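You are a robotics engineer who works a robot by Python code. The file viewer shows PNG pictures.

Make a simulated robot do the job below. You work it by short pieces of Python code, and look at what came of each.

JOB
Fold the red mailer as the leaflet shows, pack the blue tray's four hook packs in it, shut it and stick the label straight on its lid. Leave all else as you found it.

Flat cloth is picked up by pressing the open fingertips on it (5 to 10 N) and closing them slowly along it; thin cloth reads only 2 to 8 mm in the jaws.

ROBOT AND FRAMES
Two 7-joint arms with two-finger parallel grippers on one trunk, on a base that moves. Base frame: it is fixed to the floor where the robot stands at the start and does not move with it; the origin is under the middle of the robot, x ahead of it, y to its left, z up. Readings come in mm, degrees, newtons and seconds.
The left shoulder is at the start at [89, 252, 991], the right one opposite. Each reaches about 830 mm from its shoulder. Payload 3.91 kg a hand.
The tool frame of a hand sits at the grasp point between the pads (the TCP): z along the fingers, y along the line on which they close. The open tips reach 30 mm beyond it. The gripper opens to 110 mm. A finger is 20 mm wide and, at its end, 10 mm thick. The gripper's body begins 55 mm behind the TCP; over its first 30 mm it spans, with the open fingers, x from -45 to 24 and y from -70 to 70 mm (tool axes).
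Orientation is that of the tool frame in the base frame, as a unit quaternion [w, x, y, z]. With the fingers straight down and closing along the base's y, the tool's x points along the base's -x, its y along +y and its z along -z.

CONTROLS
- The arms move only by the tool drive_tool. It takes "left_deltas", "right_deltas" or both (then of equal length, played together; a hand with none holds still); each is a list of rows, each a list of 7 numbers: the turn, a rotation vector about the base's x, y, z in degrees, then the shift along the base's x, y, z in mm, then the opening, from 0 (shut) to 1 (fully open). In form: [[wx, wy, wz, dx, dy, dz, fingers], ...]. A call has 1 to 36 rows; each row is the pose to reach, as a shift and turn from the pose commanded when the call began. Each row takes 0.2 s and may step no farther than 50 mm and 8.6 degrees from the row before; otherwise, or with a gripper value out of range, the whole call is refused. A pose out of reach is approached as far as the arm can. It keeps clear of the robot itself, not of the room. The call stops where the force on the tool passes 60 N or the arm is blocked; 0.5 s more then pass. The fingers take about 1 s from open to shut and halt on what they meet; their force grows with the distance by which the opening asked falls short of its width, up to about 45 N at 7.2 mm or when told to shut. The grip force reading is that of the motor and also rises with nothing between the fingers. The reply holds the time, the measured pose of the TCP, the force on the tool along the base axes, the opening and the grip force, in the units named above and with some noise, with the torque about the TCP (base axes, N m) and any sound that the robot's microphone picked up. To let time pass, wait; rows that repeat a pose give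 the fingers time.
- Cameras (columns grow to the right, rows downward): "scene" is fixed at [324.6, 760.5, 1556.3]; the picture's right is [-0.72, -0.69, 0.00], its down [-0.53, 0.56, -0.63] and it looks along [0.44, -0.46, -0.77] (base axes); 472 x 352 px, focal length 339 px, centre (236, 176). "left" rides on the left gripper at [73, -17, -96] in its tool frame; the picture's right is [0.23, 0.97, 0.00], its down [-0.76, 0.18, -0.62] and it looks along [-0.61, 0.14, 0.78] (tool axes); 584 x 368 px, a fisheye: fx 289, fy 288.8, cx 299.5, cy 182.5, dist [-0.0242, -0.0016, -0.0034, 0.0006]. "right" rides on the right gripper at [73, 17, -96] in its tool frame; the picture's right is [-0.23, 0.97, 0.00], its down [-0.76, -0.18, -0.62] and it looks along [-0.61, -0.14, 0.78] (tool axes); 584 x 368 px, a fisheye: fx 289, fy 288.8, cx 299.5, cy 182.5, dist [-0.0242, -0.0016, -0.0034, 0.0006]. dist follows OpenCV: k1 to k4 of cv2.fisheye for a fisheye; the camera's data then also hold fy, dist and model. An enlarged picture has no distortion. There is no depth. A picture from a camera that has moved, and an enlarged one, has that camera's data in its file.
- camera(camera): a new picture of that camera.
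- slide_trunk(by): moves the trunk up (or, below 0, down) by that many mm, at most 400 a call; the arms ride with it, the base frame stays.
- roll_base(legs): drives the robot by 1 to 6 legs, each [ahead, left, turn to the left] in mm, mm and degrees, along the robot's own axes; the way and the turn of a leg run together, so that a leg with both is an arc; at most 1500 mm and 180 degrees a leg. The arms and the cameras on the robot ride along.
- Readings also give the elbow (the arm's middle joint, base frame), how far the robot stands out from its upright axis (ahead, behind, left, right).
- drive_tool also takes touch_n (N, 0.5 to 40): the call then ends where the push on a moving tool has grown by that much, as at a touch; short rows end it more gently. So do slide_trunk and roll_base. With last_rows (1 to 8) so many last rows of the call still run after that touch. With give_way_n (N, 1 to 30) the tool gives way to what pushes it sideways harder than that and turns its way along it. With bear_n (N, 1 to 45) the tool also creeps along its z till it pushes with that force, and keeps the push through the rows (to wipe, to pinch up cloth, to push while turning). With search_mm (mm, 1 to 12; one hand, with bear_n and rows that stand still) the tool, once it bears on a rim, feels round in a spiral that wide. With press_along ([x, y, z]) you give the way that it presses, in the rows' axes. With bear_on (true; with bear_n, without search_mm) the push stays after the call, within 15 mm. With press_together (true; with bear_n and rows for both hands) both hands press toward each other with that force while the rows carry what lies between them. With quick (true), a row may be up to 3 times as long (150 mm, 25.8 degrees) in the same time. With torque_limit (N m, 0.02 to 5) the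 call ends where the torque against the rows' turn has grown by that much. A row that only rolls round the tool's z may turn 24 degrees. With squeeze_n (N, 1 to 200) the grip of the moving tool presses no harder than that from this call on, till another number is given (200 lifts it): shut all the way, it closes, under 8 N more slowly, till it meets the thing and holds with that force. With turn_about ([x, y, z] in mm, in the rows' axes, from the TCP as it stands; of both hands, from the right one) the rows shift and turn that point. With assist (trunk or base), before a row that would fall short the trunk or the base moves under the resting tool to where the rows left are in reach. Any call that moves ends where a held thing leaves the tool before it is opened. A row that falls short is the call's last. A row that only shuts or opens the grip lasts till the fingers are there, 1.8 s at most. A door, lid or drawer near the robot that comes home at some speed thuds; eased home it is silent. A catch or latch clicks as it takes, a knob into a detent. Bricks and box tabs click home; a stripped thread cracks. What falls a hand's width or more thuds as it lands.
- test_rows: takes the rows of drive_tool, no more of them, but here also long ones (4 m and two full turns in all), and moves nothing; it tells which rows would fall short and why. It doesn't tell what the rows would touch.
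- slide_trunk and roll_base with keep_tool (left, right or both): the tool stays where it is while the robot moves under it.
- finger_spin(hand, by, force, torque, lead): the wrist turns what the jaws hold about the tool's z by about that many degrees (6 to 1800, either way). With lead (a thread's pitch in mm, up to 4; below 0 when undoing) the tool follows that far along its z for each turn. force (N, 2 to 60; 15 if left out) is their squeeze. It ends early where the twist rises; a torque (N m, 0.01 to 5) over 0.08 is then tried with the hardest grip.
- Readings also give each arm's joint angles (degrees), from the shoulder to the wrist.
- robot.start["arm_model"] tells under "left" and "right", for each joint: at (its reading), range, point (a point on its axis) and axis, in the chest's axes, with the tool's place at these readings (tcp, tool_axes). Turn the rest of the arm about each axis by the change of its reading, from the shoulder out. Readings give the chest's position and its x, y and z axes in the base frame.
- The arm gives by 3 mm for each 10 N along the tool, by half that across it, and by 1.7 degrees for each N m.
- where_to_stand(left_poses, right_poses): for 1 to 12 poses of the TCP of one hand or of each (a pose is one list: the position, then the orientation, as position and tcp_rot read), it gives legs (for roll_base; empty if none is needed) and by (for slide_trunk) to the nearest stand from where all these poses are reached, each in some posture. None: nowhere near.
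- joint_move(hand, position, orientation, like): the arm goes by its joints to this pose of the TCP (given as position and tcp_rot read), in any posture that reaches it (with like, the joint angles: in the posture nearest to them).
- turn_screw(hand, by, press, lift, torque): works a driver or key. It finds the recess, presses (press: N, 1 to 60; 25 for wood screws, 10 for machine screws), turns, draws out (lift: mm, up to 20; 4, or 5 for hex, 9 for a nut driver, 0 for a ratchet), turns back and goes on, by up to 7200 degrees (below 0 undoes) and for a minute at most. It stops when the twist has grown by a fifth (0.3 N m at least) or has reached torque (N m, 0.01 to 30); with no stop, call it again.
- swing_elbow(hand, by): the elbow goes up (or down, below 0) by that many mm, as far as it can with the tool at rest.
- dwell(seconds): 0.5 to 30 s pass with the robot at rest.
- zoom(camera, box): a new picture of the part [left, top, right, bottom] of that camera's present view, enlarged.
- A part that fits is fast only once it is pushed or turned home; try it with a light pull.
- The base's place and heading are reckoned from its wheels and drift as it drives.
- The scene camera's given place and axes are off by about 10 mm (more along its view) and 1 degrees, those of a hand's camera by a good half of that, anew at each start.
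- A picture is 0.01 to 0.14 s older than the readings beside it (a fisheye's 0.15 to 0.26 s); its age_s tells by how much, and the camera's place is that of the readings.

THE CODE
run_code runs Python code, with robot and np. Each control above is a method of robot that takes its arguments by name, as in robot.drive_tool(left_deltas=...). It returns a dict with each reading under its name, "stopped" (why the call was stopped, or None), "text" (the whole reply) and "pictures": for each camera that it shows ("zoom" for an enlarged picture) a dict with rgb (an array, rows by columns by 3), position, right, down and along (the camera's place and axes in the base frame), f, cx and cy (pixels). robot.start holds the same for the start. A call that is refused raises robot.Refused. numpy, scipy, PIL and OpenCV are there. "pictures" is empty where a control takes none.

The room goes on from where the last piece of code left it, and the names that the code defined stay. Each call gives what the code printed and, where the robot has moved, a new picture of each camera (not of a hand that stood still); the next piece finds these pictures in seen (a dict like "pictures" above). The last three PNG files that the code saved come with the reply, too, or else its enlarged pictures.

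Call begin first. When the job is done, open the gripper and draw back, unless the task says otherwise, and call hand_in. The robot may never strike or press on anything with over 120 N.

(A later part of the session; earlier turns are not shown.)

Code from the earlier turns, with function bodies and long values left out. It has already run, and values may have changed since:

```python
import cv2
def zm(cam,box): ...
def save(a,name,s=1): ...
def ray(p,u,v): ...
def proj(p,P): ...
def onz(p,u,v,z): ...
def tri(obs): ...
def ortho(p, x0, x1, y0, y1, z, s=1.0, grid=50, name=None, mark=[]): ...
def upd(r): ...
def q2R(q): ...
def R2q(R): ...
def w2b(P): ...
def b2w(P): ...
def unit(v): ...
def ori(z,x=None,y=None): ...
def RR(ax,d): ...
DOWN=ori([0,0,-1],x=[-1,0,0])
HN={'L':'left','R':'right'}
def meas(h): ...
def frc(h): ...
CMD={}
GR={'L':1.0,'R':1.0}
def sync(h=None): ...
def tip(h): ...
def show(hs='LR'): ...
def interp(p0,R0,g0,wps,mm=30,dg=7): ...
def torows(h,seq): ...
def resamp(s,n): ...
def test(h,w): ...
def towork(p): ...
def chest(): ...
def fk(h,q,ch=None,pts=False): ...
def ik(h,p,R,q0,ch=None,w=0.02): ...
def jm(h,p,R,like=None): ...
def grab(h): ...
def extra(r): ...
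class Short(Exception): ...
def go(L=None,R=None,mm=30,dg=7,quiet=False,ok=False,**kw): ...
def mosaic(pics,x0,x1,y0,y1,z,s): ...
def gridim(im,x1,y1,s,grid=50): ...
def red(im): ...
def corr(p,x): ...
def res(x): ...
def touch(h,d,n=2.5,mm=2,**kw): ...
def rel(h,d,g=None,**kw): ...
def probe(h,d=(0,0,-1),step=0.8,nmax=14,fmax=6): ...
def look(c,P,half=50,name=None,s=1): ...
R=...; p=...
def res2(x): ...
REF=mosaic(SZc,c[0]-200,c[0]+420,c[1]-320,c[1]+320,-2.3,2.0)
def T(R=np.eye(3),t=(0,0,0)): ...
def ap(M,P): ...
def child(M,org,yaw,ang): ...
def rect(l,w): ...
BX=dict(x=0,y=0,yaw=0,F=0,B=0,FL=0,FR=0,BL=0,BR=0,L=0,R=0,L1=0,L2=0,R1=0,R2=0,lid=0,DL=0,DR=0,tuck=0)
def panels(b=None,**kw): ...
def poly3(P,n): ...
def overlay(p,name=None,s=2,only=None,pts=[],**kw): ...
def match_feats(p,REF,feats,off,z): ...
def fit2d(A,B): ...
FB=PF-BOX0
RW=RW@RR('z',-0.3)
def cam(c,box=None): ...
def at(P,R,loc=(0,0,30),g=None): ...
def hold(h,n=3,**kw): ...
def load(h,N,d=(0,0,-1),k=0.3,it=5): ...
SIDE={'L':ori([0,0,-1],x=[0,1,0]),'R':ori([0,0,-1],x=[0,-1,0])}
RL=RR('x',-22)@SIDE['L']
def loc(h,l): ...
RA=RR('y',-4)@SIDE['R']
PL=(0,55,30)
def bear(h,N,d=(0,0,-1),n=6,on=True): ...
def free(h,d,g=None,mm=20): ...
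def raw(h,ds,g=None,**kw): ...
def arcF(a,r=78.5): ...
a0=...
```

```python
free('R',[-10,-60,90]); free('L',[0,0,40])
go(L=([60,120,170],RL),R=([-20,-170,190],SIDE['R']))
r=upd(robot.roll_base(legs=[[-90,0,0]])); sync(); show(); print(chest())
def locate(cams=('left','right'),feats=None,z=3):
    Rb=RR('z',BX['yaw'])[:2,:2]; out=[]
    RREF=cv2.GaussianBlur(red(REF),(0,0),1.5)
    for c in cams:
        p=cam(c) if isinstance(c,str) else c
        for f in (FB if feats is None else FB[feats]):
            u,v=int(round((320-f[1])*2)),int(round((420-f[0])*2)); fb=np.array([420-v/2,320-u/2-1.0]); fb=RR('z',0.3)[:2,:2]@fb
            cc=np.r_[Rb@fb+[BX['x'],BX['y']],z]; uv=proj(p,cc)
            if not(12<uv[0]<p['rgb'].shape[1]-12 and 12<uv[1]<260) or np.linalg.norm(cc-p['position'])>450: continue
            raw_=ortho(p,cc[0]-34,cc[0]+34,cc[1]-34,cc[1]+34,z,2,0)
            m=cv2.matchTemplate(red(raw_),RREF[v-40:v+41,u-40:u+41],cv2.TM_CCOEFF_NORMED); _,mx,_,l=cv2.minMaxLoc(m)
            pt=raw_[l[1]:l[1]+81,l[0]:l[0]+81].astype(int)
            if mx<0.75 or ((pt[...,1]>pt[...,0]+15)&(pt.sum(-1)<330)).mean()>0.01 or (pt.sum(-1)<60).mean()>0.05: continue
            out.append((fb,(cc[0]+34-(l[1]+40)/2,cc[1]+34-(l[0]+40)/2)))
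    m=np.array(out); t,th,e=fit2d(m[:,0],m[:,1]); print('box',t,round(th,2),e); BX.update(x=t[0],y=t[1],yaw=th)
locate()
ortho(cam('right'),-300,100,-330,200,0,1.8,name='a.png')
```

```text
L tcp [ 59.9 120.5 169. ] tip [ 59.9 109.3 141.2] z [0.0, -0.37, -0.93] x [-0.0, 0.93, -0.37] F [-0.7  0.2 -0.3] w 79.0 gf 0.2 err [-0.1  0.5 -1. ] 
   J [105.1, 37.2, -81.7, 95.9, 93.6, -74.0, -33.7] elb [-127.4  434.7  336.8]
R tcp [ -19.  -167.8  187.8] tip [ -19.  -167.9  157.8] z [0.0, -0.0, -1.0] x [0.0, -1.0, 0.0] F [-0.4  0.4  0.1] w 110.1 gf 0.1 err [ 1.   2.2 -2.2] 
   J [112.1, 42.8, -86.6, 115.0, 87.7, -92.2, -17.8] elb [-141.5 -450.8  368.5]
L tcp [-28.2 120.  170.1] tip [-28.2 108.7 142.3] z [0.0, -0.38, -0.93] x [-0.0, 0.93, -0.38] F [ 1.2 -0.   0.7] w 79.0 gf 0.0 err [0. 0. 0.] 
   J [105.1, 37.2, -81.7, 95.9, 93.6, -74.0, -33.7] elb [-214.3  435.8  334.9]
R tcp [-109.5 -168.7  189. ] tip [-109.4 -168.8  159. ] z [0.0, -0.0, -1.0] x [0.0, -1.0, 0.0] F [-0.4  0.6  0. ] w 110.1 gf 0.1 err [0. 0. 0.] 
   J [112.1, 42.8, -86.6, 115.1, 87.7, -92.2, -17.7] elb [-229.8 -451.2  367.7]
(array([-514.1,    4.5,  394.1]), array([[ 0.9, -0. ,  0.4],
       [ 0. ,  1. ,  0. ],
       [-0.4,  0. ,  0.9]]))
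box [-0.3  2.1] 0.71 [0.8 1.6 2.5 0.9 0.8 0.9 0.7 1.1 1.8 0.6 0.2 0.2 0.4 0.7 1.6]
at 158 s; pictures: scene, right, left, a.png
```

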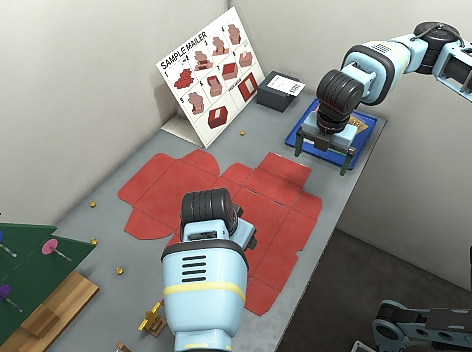

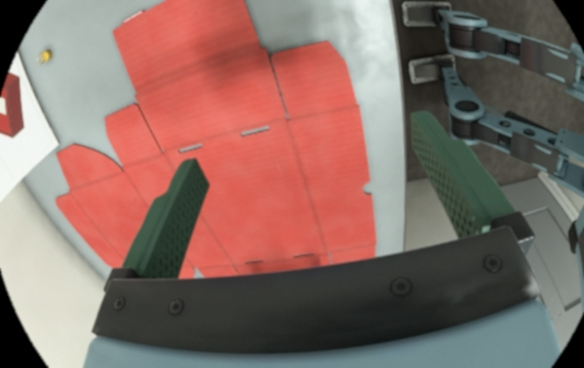

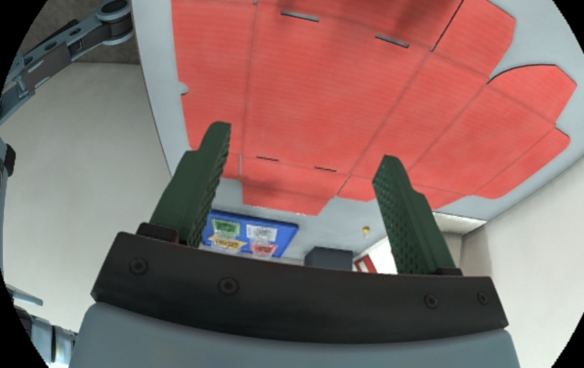

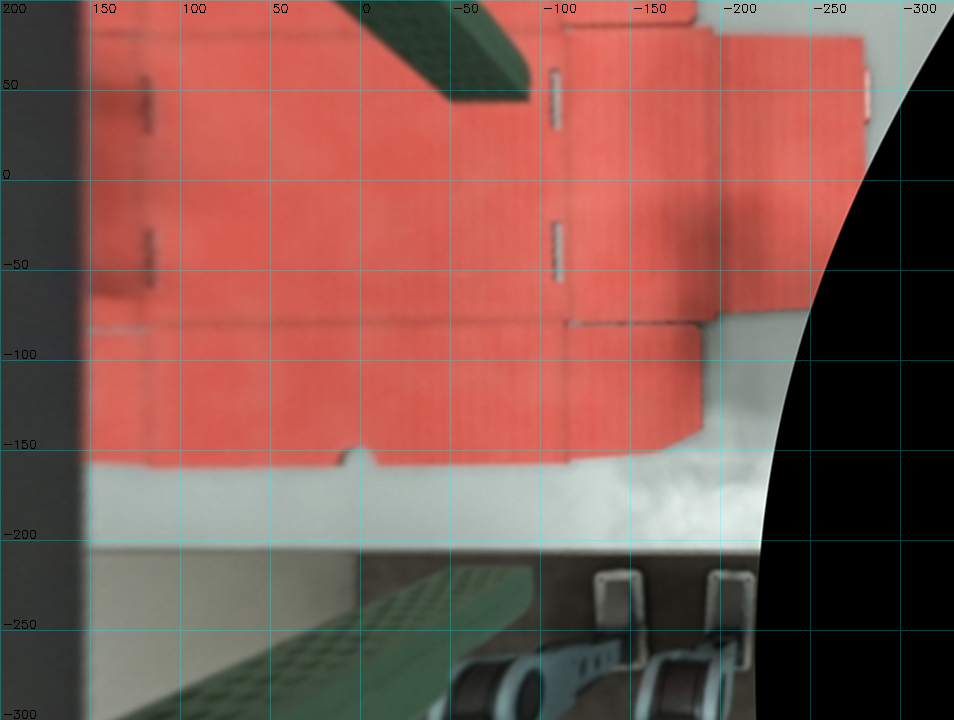

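```python
TE=-205.5
go(L=[at([15,25,40],RL),at([15,25,11],RL)],quiet=True); bear('L',5,n=6)
t0=tip('L')
raw('L',[[-2*i,0,0] for i in range(1,11)]+[[-20,0,0]]*2); print(tip('L')-t0,frc('L'))
overlay(cam('right'),'a.png',x=BX['x']-20)
```

```text
L bear tip [16.5 24.4  6.3] F [-1.2  0.9  6.7]
[-20.2   0.9   0.2] [ 2.2 -0.8  6.5]
at 164 s; pictures: scene, left, a.png
```

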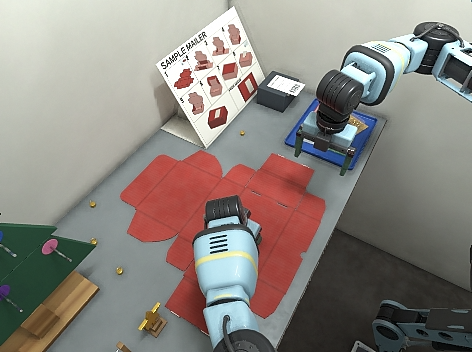

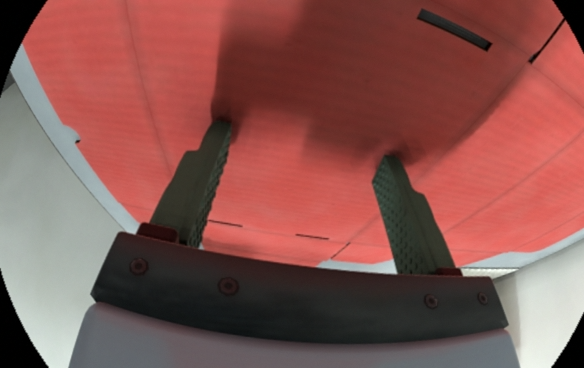

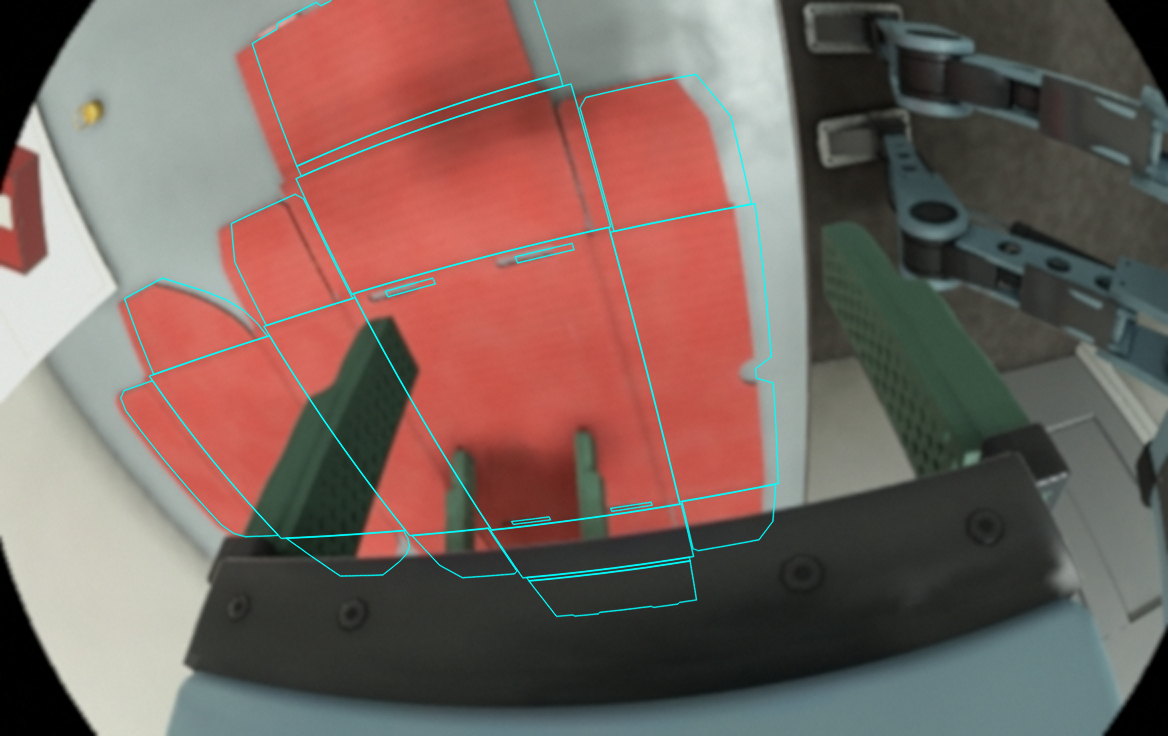

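```python
BX['x']=-12; locate(); 
z=look('scene',[50,-100,0],100); overlay(z,'a.png')
```

```text
box [-10.6   1.4] 1.13 [5.3 6.  2.1 1.7 2.7 0.5 0.9 1.  0.5 1.  2.5]
at 164 s; pictures: a.png
```

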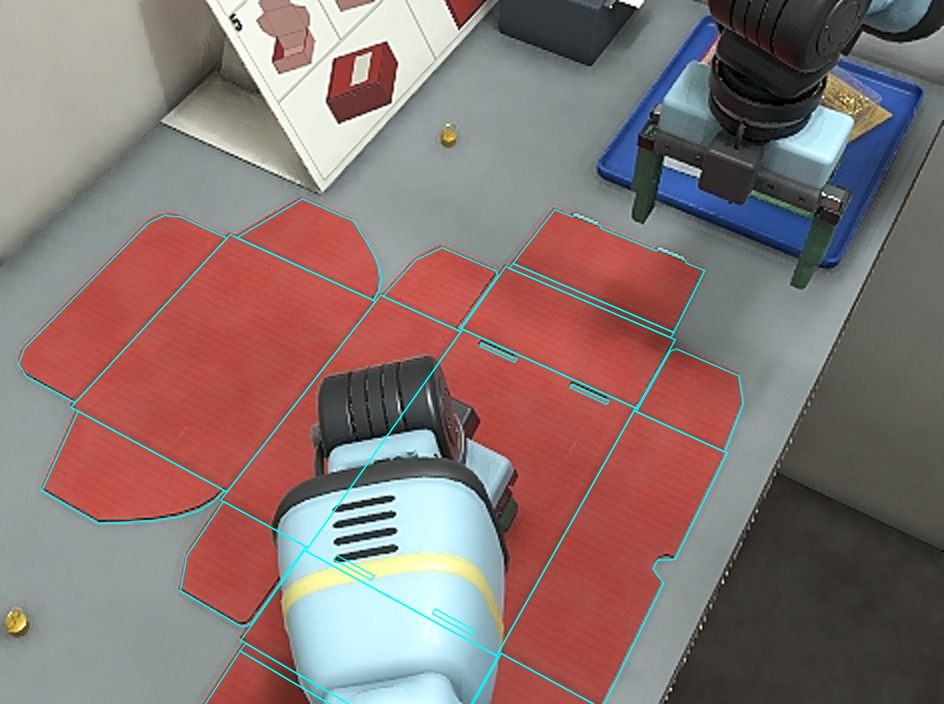

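```python
free('L',[0,0,30])
go(L=[at([20,20,40],SIDE['L']),at([20,20,7],SIDE['L'])],quiet=True); bear('L',8,n=6)
t0=tip('L')
raw('L',[[-4*i,0,0] for i in range(1,6)]+[[-20,0,0]]*3); print(tip('L')-t0,frc('L'))
BX['x']-=15; locate(cams=['right'])
```

```text
L bear tip [20.7 19.8  3.8] F [-1.8  0.9  8.6]
[-20.4  -1.3  -1.8] [3.4 1.3 8.5]
box [-17.    0.3] 1.16 [1.2 0.5 2.3 1.1 1.3 1.4 0.6 0.8 1.2]
at 170 s; pictures: scene, left
```

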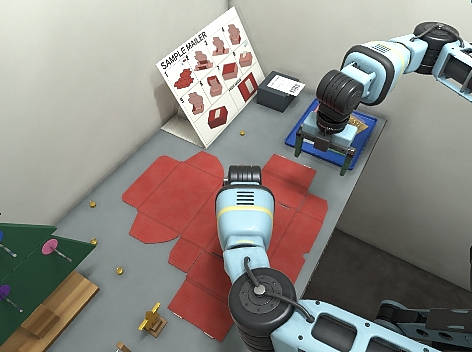

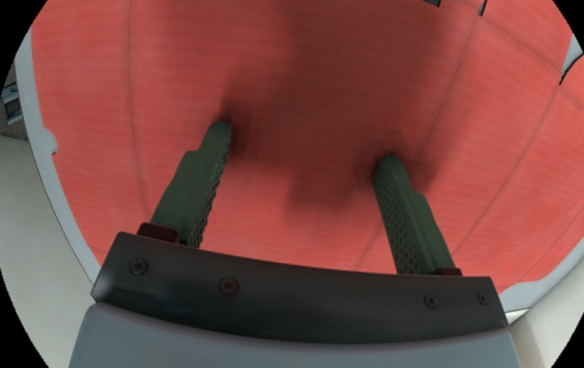

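```python
free('L',[0,0,40])
go(L=([-60,260,200],DOWN,1),R=([-60,-300,200],DOWN,1))
pl=cam('left',[250,80,550,300]); ps=cam('scene',[100,270,210,352])
save(pl['rgb'],'a.png',1.5); save(ps['rgb'],'b.png',2)
```

```text
L tcp [-60.3 259.3 200.7] tip [-60.4 259.3 170.7] z [-0.01, 0.0, -1.0] x [-1.0, 0.0, 0.01] F [-0.   0.8  1.2] w 110.0 gf 0.1 err [-0.3 -0.7  0.7] 
   J [111.1, 50.0, -83.8, 104.9, 88.2, -93.6, 54.3] elb [-262.5  493.5  371.4]
R tcp [ -57.  -299.3  202. ] tip [ -56.9 -299.4  172. ] z [0.0, -0.0, -1.0] x [-1.0, -0.0, -0.0] F [-0.5 -0.2  0.3] w 110.1 gf 0.1 err [3.  0.7 2. ] 
   J [111.3, 56.4, -83.9, 104.4, 88.1, -93.0, 47.9] elb [-284.3 -505.8  374. ]
at 175 s; pictures: scene, right, left, a.png, b.png
```

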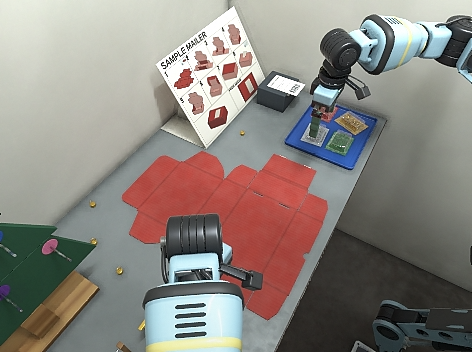

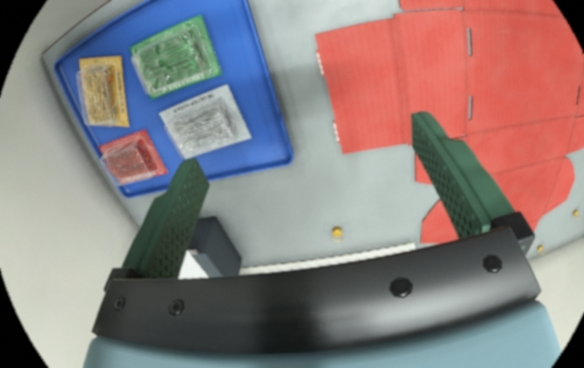

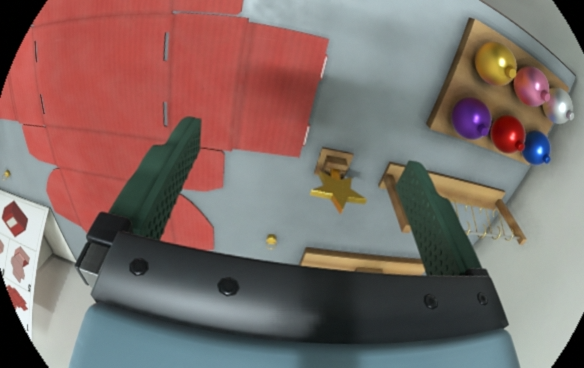

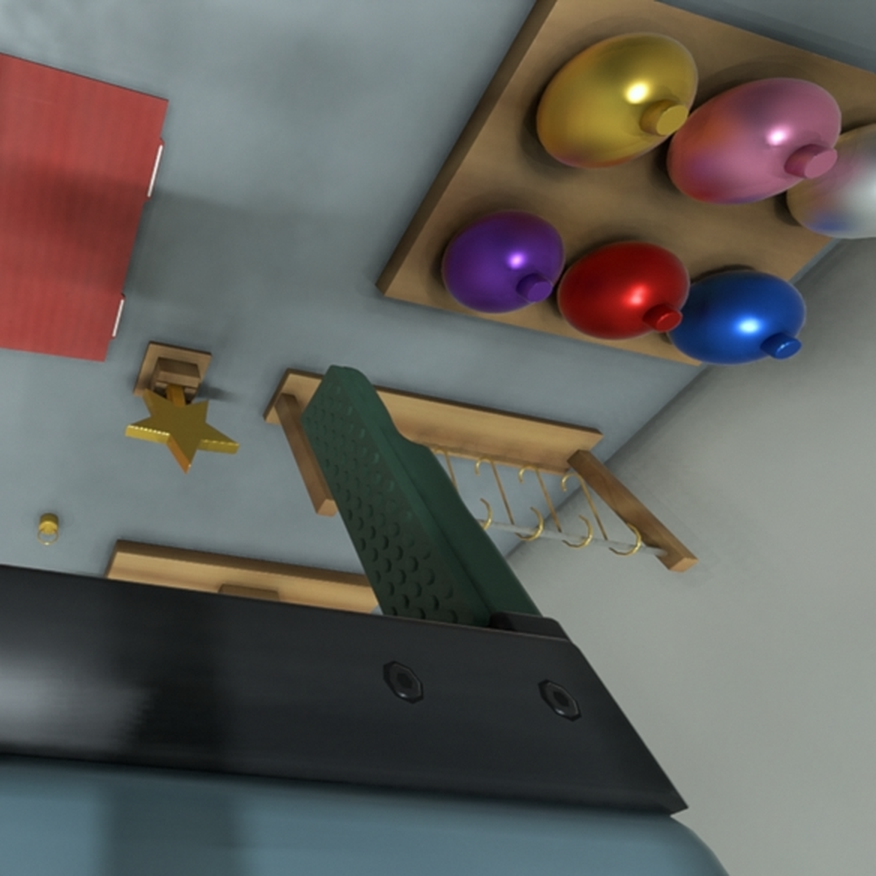

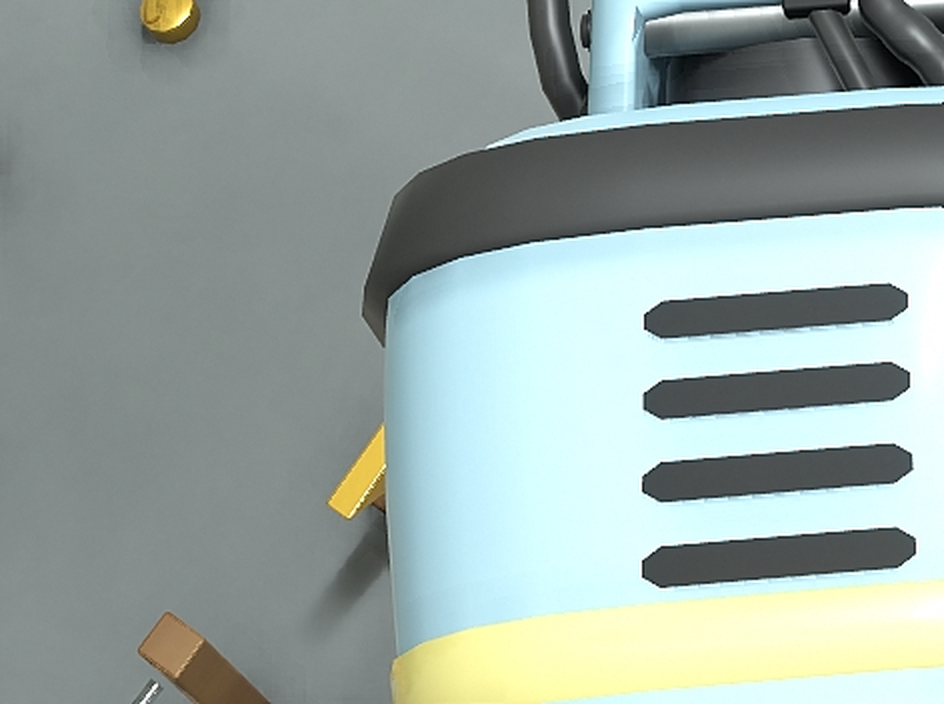

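```python
print('star outer tip',tri([(pl,237/1.5,449/1.5),(ps,338/2,510/2)]))
print('rack post',tri([(pl,324/1.5,507/1.5),(ps,170/2,643/2)]))
print('cap',onz(pl,48/1.5,522/1.5,5), 'star base',onz(pl,150/1.5,343/1.5,8),onz(pl,211/1.5,353/1.5,8),'board',onz(pl,382/1.5,295/1.5,15))
```

```text
star outer tip (array([ 50.4, 358.7,  64.1]), [0.3, 0.3])
rack post (array([ 52.4, 402. ,  95.8]), [0.3, 0.3])
cap [203.  274.2   5. ] star base [ 27.3 306.5   8. ] [ 26.  344.2   8. ] board [-34.1 420.1  15. ]
at 175 s; pictures: none, as the robot has not moved
```

```python
go(L=[at([85,213,120],DOWN,g=0),at([85,213,10],DOWN)],R=[at([85,-213,120],DOWN,g=0),at([85,-213,10],DOWN)])
for h in 'LR': load(h,1.5,k=1.5,it=10)
```

```text
L tcp [ 86.  213.4  38.9] tip [ 85.8 213.3   8.9] z [-0.0, -0.0, -1.0] x [-1.0, 0.0, 0.0] F [-0.7  0.4 -0.3] w 0.0 gf 32.1 err [ 1.   0.4 -1.1] 
   J [100.4, 20.3, -88.9, 50.9, 81.5, -77.7, 31.0] elb [-185.6  345.6  300.9]
R tcp [  86.7 -212.3   40.4] tip [  86.6 -212.3   10.4] z [-0.0, 0.0, -1.0] x [-1.0, 0.0, 0.0] F [-0.6 -0.4 -0.3] w 0.0 gf 31.6 err [1.7 0.7 0.4] 
   J [100.1, 21.5, -88.2, 51.5, 80.9, -77.9, 30.8] elb [-183.6 -338.4  298.7]
L load 1.0 tip [ 85.9 213.2   8.8] F [-0.2  0.5  1. ]
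R load 0.7 tip [  86.7 -212.7    0.5] F [-0.5 -0.5  0.7]
at 183 s; pictures: scene, right, left
```

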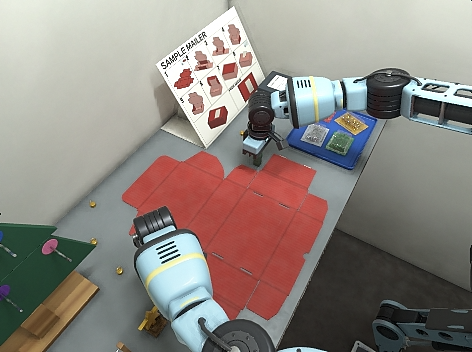

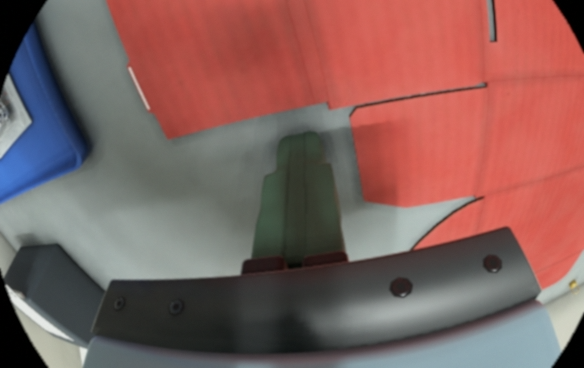

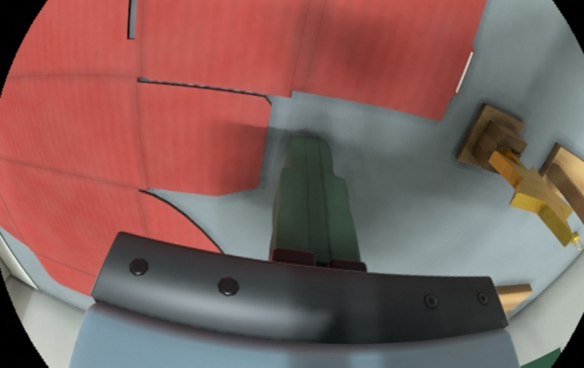

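```python
def feel(h,d=(0,0,-1),step=1.2,n=20,N=2.5,back=0.0):
    d=unit(d)
    for i in range(n):
        p,R=CMD[h]; go(**{h:[(p+d*step,R)]*3},quiet=True); f=-frc(h)@d
        if f>N: break
    else: print('no contact')
    print(h,'feel f',round(f,1),'tip',tip(h))
    if back: p,R=CMD[h]; go(**{h:[(p-d*back,R)]*2},quiet=True)
    return f
for h in 'LR': feel(h,back=0.6)
xe=-80+76.3+10
go(L=(np.r_[xe,CMD['L'][0][1:]],None),R=(np.r_[xe,CMD['R'][0][1:]],None),mm=5)
BX.update(x=-80,yaw=0)
go(L=(CMD['L'][0]+[8,0,0],None),R=(CMD['R'][0]+[8,0,0],None),quiet=True)
go(L=(CMD['L'][0]+[0,0,100],None),R=(CMD['R'][0]+[0,0,100],None),quiet=True)
go(L=([-130,170,200],DOWN,0.72),R=([-130,-170,200],DOWN,1),quiet=True)
locate()
```

```text
L feel f 4.7 tip [ 85.8 213.4  -1. ]
R feel f 3.6 tip [  86.7 -214.     0. ]
L tcp [  7.3 214.6  28.4] tip [  7.3 214.6  -1.6] z [0.0, -0.0, -1.0] x [-1.0, 0.0, -0.0] F [ 3.5 -0.3  5.8] w 0.0 gf 31.6 err [ 1.   1.6 -0.2] 
   J [97.9, 33.1, -90.7, 79.1, 77.0, -76.9, 47.3] elb [-216.4  412.5  295.8]
R tcp [   9.8 -213.1   29. ] tip [   9.9 -213.1   -1. ] z [0.0, -0.0, -1.0] x [-1.0, -0.0, -0.0] F [4.2 0.7 7.3] w 0.0 gf 31.7 err [ 3.5 -0.1  1.1] 
   J [98.1, 34.4, -91.0, 79.4, 77.3, -76.5, 46.8] elb [-217.1 -410.3  297.9]
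box [-80.6   1.6] -0.15 [2.6 2.7 2.8 2.7 3.1 2.6 2.7 3.6 1.3 1.7 1.7 1.4 1.1 4.  3.3 3.8 2.7 2.3
 2.8]
at 201 s; pictures: scene, right, left
```

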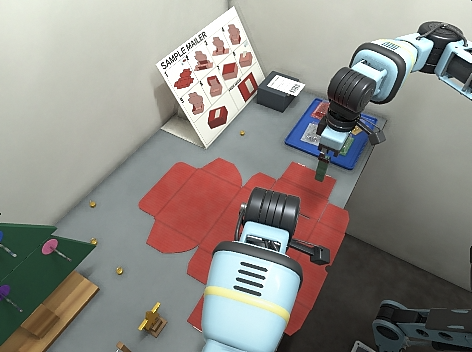

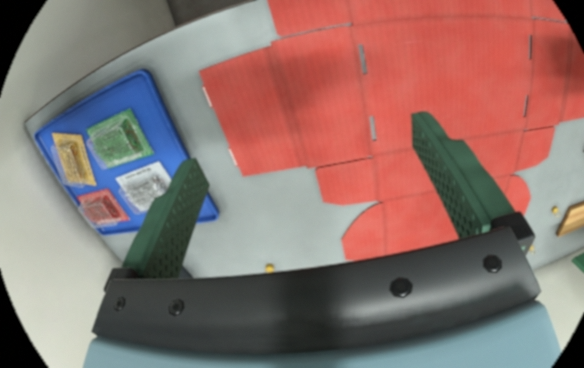

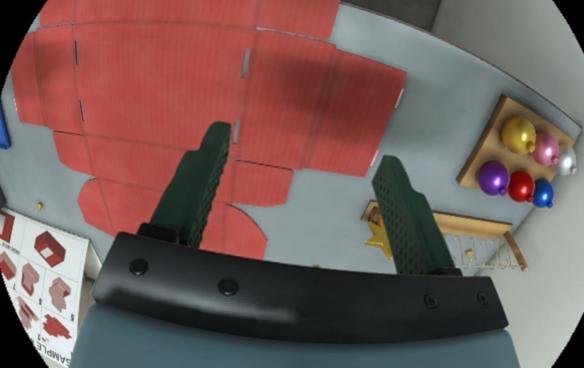

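```python
def settle(): upd(robot.dwell(seconds=0.5))
settle(); locate()
RL=RR('x',-15)@SIDE['L']
RF=RR('y',-45)@DOWN; CN=(-10,0,30)
go(L=[at([-50,55,100],RL,g=0.6),at([-50,55,10],RL)],R=[at([-200,-150,120],RF,CN,g=0)]); bear('L',25,n=8)
test('R',[at([-262,-55,40],RF,CN),at([-262,-55,-30],RF,CN),at([-222,-55,-28],RF,CN),at([-160,-55,60],RF,CN)])
```

```text
box [-78.6   1.5] -0.04 [1.5 1.4 1.4 2.6 3.  2.3 2.1 2.9 1.2 2.5 1.2 1.2 0.7 3.5 3.3 3.4 2.6 2.5
 2.4]
  >> ['right hand out of reach, approached as far as the arm can: row 4 (row 4: joint 4 at its end (1 is at the shoulder); short by 4.0 mm and 1.0 degrees)']
L tcp [-105.2  138.4  178.4] tip [-104.1  136.2  148.5] z [0.04, -0.07, -1.0] x [-0.89, 0.46, -0.07] F [ 0.4 -0.6  0.3] w 74.9 gf 0.2 err [0. 0. 0.] 
   J [108.4, 38.5, -84.5, 114.3, 84.0, -88.5, 47.7] elb [-217.4  438.5  354.9]
R tcp [-180.  -159.6  163.9] tip [-167.7 -159.5  136.5] z [0.41, 0.0, -0.91] x [-0.91, 0.0, -0.41] F [-0.  -1.  -0.1] w 46.6 gf 0.2 err [0. 0. 0.] 
   J [106.5, 46.6, -92.4, 143.8, 54.8, -92.8, 97.1] elb [-246.3 -467.8  344.8]
Traceback (most recent call last):
  File "code39", line 5, in <module>
    go(L=[at([-50,55,100],RL,g=0.6),at([-50,55,10],RL)],R=[at([-200,-150,120],RF,CN,g=0)]); bear('L',25,n=8)
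    ~~^^^^^^^^^^^^^^^^^^^^^^^^^^^^^^^^^^^^^^^^^^^^^^^^^^^^^^^^^^^^^^^^^^^^^^^^^^^^^^^^^^^^
  File "code14", line 25, in go
    show(''.join(seqs)); raise Short(str(r['stopped']))
                         ^^^^^^^^^^^^^^^^^^^^^^^^^^^^^^
Short: None
at 203 s; pictures: scene, right, left
```

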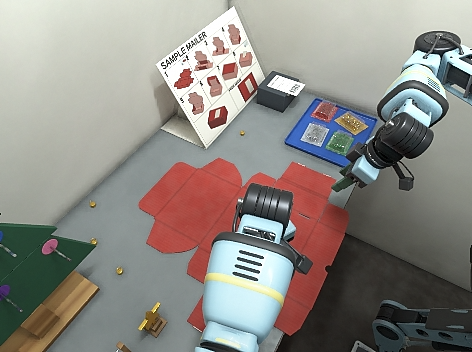

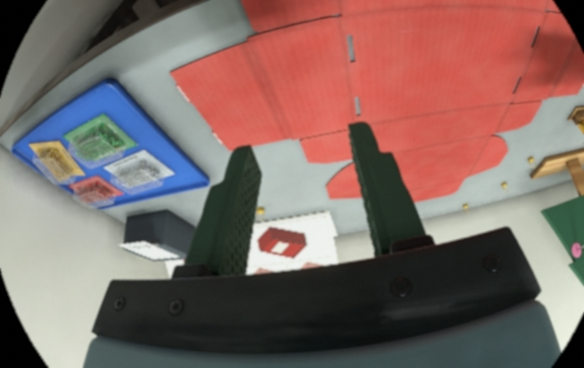

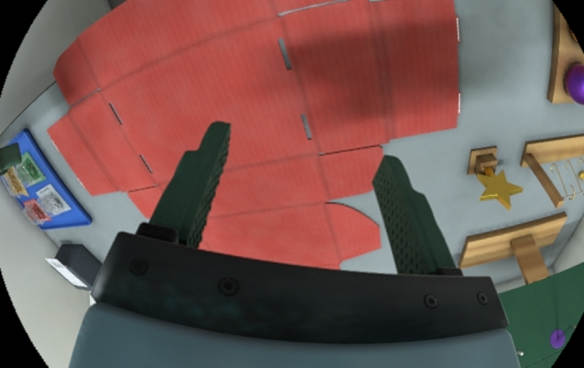

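```python
go(L=[at([-50,55,100],RL,g=0.6),at([-50,55,10],RL)]); bear('L',25,n=8)
w=[at([-170,-100,70],RR('y',-25)@DOWN,CN,g=0),at([-230,-55,30],RF,CN),at([-262,-55,30],RF,CN),at([-262,-55,-30],RF,CN),at([-222,-55,-28],RF,CN),at([-205,-55,40],RF,CN),at([-160,-55,60],RF,CN)]
test('R',w)
```

```text
L tcp [-49.9  61.2  38.4] tip [-49.9  53.4   9.4] z [0.0, -0.26, -0.97] x [0.0, 0.97, -0.26] F [-0.  -0.2 -0.1] w 66.1 gf 0.0 err [ 0.1 -1.5 -0.6] 
   J [96.2, 25.6, -90.6, 89.6, 79.0, -67.2, -26.6] elb [-200.1  373.1  278.7]
L bear tip [-48.9  54.7   4.3] F [-4.4  3.7 24.4]
every row is in reach
at 208 s; pictures: scene, left
```

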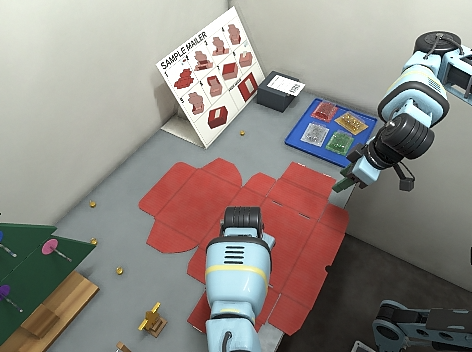

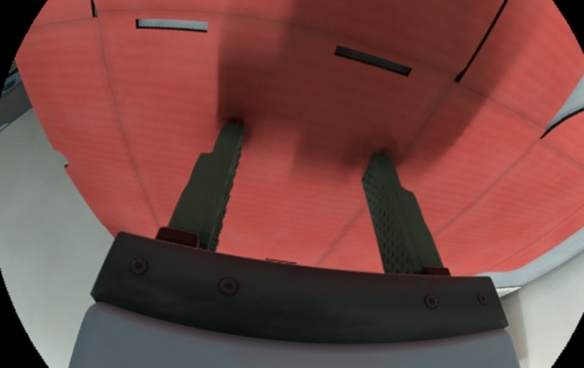

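```python
go(R=w[:4]); go(R=w[4],mm=10)
HF=np.array([BX['x']-79.5,-55,1.5])
def pF(a,r=60): return HF+[-r*np.cos(np.radians(a)),0,r*np.sin(np.radians(a))]
for a in (-10,5,20,35,50,60):
    go(R=[at(pF(a-7),RF,CN),at(pF(a),RF,CN)]+[at(pF(a),RF,CN)]*2,quiet=True,mm=10); print(a,loc('R',CN),frc('R'),frc('L'))
overlay(cam('left'),'a.png',F=61,only=['F','floor','FL','FR'])
```

```text
R tcp [-291.2  -53.4  -15.2] tip [-269.9  -53.4  -36.3] z [0.71, 0.0, -0.7] x [-0.7, -0.0, -0.71] F [-0.7 -0.9 -0.3] w 0.1 gf 34.2 err [-0.9  1.6  0.7] 
   J [93.5, -0.6, -138.9, 127.9, 16.1, -110.2, 147.0] elb [-197.7 -226.4  236.7]
R tcp [-251.3  -53.4  -14.7] tip [-230.1  -53.3  -35.9] z [0.71, 0.0, -0.71] x [-0.71, -0.0, -0.71] F [-0.1 -0.5  0.5] w 0.1 gf 35.0 err [-1.1  1.6 -0.8] 
   J [96.0, 4.8, -135.4, 125.8, 14.6, -103.9, 140.6] elb [-189.9 -254.2  250.2]
-10 [-218.6  -54.6   -9.7] [-1.2  0.5 -2.1] [-4.4  3.9 23.1]
5 [-219.9  -54.8    5.9] [-2.9 -0.5 -3.1] [-3.7  3.5 23.5]
20 [-215.6  -54.    20.7] [-2.8 -0.6 -2.6] [-1.7  3.3 24.2]
35 [-209.4  -53.3   33.9] [-3.  -0.7 -3.8] [-2.8  2.9 24.9]
50 [-198.4  -53.3   48.7] [-3.9 -0.4 -3.9] [-2.3  2.9 25.1]
60 [-191.2  -53.4   53.6] [-4.   0.2 -1.7] [-0.7  2.8 23.5]
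at 218 s; pictures: scene, right, a.png
```

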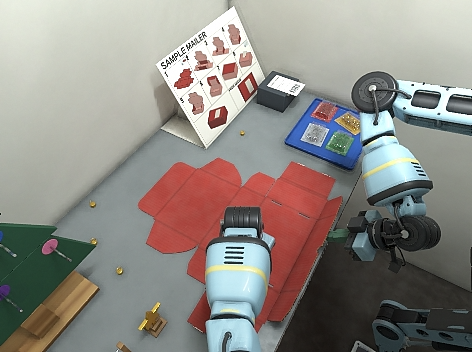

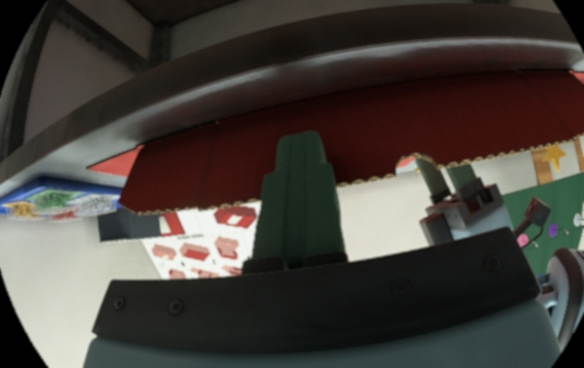

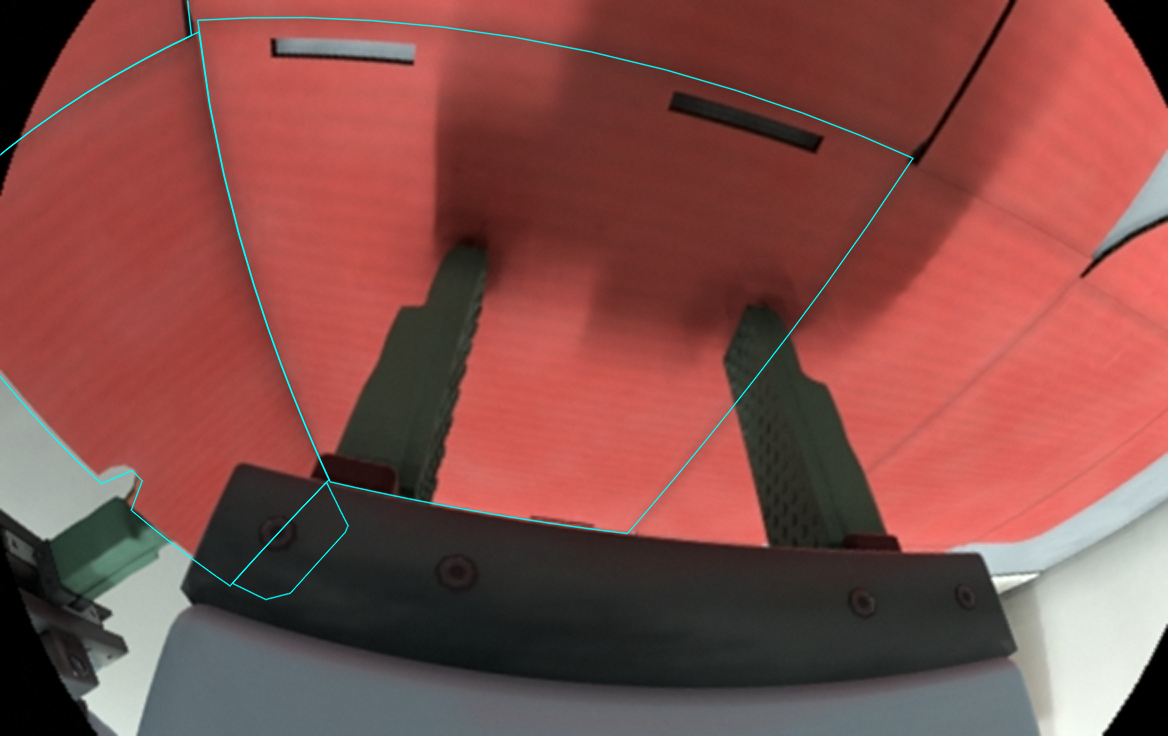

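```python
for a in (75,90,100):
    go(R=[at(pF(a-7),RF,CN),at(pF(a),RF,CN)]+[at(pF(a),RF,CN)]*2,quiet=True,mm=10); print(a,loc('R',CN),frc('R'),frc('L'))
go(R=[at(pF(a),RF,CN) for a in (90,80,70,60,50,45)],quiet=True)
settle()
def multi(p,key,vals,only,name,s=2,**kw):
    im=cv2.resize(np.ascontiguousarray(p['rgb']),None,fx=s,fy=s,interpolation=cv2.INTER_CUBIC)
    cols=[(0,255,255),(255,255,0),(0,255,0),(255,0,255),(80,80,255)]
    for i,vv in enumerate(vals):
        P=panels(**{**kw,key:vv})
        for n in only:
            Q=poly3(P,n); Q=np.vstack([Q,Q[:1]]); D=np.vstack([np.linspace(a,b,12) for a,b in zip(Q[:-1],Q[1:])])
            D=D[(D-p['position'])@p['along']>10]
            if len(D)>1: cv2.polylines(im,[((proj(p,D)*s+(s-1)/2)*8).astype(np.int32)],False,cols[i%5],1,cv2.LINE_AA,3)
        cv2.putText(im,str(vv),(10+50*i,20),0,0.6,cols[i%5],2)
    save(im,name)
multi(look('scene',[-160,-60,40],60),'F',[60,70,80,90],['F','FR','FL'],'a.png')
```

```text
75 [-175.2  -53.5   58.4] [-3.7  1.1 -1.6] [-0.6  3.6 24.1]
90 [-159.6  -54.7   62. ] [-3.6  0.2 -0.2] [-1.4  3.  23.8]
100 [-149.   -53.5   62. ] [-2.4  0.4  1.1] [-1.2  2.9 24.8]
at 223 s; pictures: scene, right, a.png
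```

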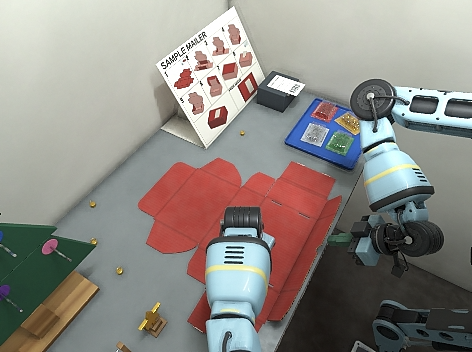

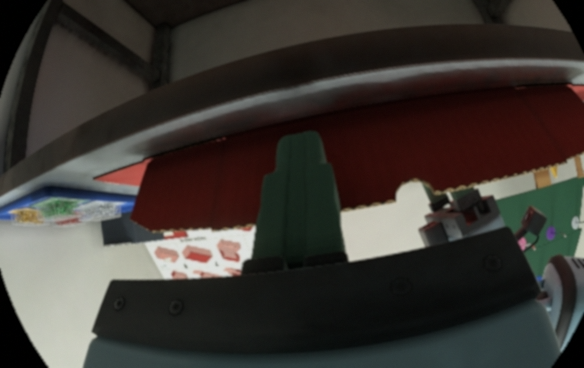

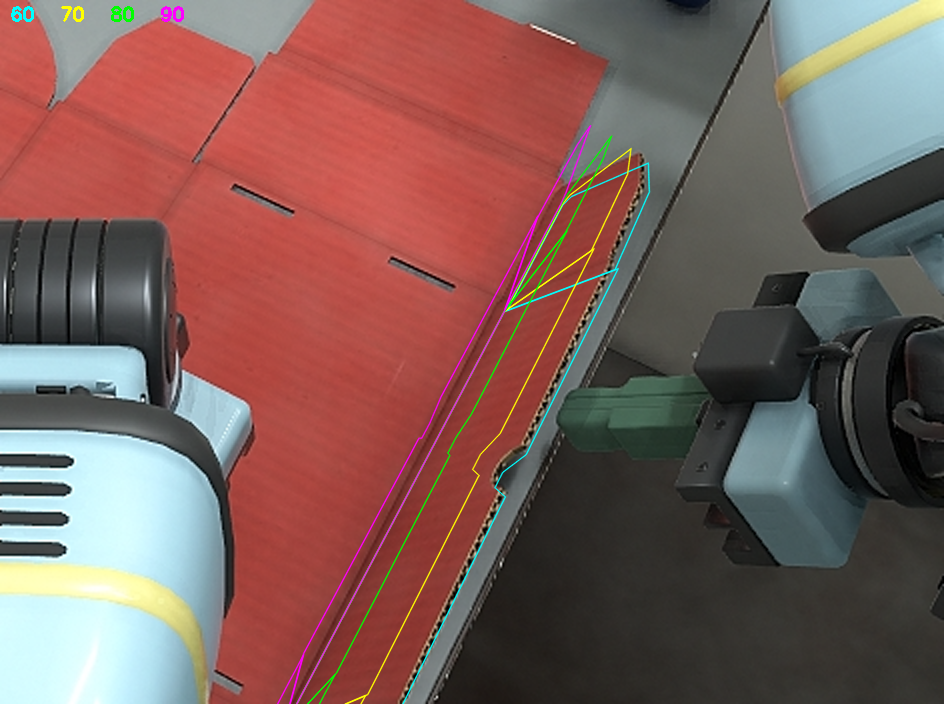

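```python
free('L',[0,0,35]); go(L=[at([-28,55,25],RL,g=0.35),at([-28,55,9],RL)],quiet=True); bear('L',20,n=6)
def RFa(a): return RR('y',-45+np.clip(a-90,0,60)*0.5)@DOWN
def foldF(amax,dw=1.0):
    go(R=[at(pF(a),RFa(a),CN) for a in list(range(55,amax,8))+[amax]*3],quiet=True); print(loc('R',CN),frc('R'),frc('L'))
    upd(robot.dwell(seconds=dw)); print(frc('R'))
    z=look('scene',[-150,-60,40],60)
    go(R=[at(pF(a),RFa(a),CN) for a in list(range(amax,55,-10))+[55]],quiet=True); settle(); return z
z=foldF(130); multi(z,'F',[120,130,140],['F','FR','FL'],'a.png')
multi(look('scene',[-160,-60,40],60),'F',[70,80,90,100],['F','FR','FL'],'b.png')
```

```text
L bear tip [-28.6  54.7   4.1] F [-3.4  4.1 20. ]
[-120.6  -52.5   49.4] [-3.3 -0.2  2.1] [ 0.7  2.2 19.4]
[-2.9  1.   2.3]
at 233 s; pictures: scene, right, left, a.png, b.png
```

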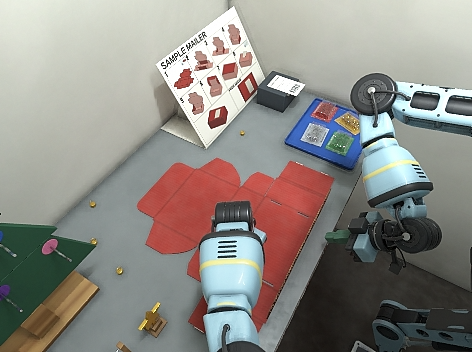

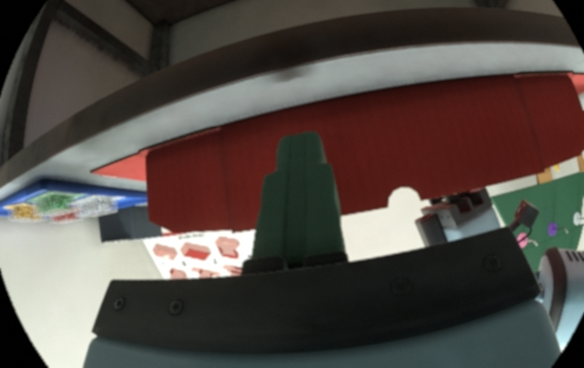

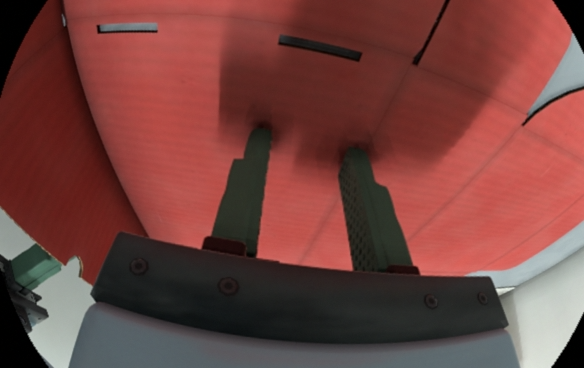

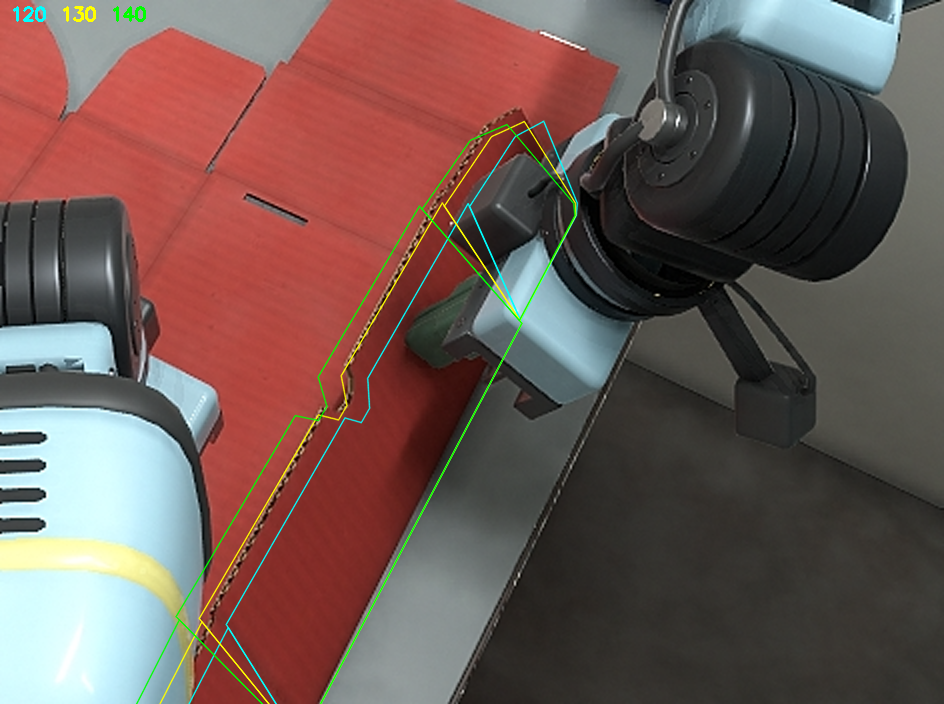

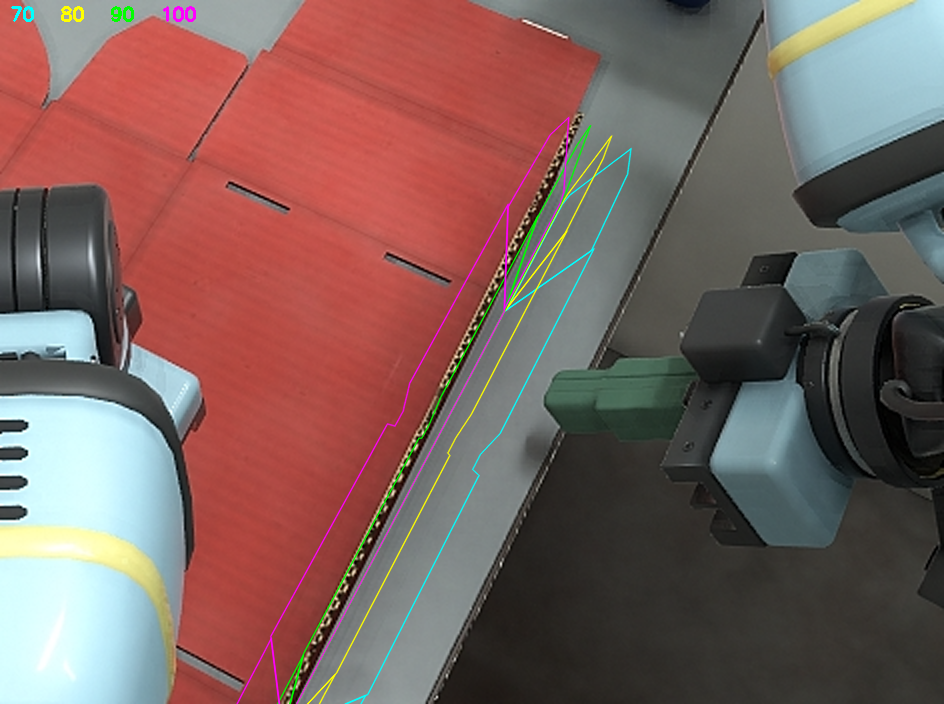

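```python
BX['F']=90
free('L',[0,0,100])
go(R=[at([-190,-100,110],RR('y',-20)@DOWN,CN),([-110,-200,170],DOWN,1)],L=([-90,170,170],DOWN,1),quiet=True)
r=upd(robot.roll_base(legs=[[85,0,0]])); sync(); go(R=([-110,-170,180],DOWN,1),L=([-110,170,180],DOWN,1))
settle(); FL_=[0,1,2,3,5,6,7,8,9,10,13,14,17,18]
locate(['left'],FL_); locate(['right'],FL_)
overlay(cam('left'),'a.png'); overlay(cam('right'),'b.png'); overlay(look('scene',[0,-50,0],100),'c.png')
```

```text
L tcp [-110.6  169.7  181. ] tip [-110.5  169.7  151. ] z [0.0, -0.0, -1.0] x [-1.0, 0.0, -0.0] F [0.3 0.3 0.2] w 109.8 gf 0.1 err [-0.6 -0.3  1. ] 
   J [105.8, 45.3, -83.6, 132.2, 84.6, -94.2, 86.2] elb [-159.4  472.5  350. ]
R tcp [-112.9 -171.3  181.8] tip [-113.  -171.4  151.8] z [-0.0, -0.0, -1.0] x [-1.0, 0.0, 0.0] F [ 0.6 -0.2 -0.5] w 109.9 gf 0.0 err [-2.9 -1.3  1.8] 
   J [125.6, 47.0, -105.3, 133.5, 89.9, -79.6, 86.0] elb [-161.5 -470.5  425.6]
box [-77.3   0.1] 1.15 [0.5 0.2 2.6 2.9 1.6 1.8 1.5 1.1 0.9]
box [-76.7   1.3] 1.25 [1.7 1.6 0.3 0.6 1.4 2.  1.2 0.7 1. ]
at 242 s; pictures: scene, right, left, a.png, b.png, c.png
```

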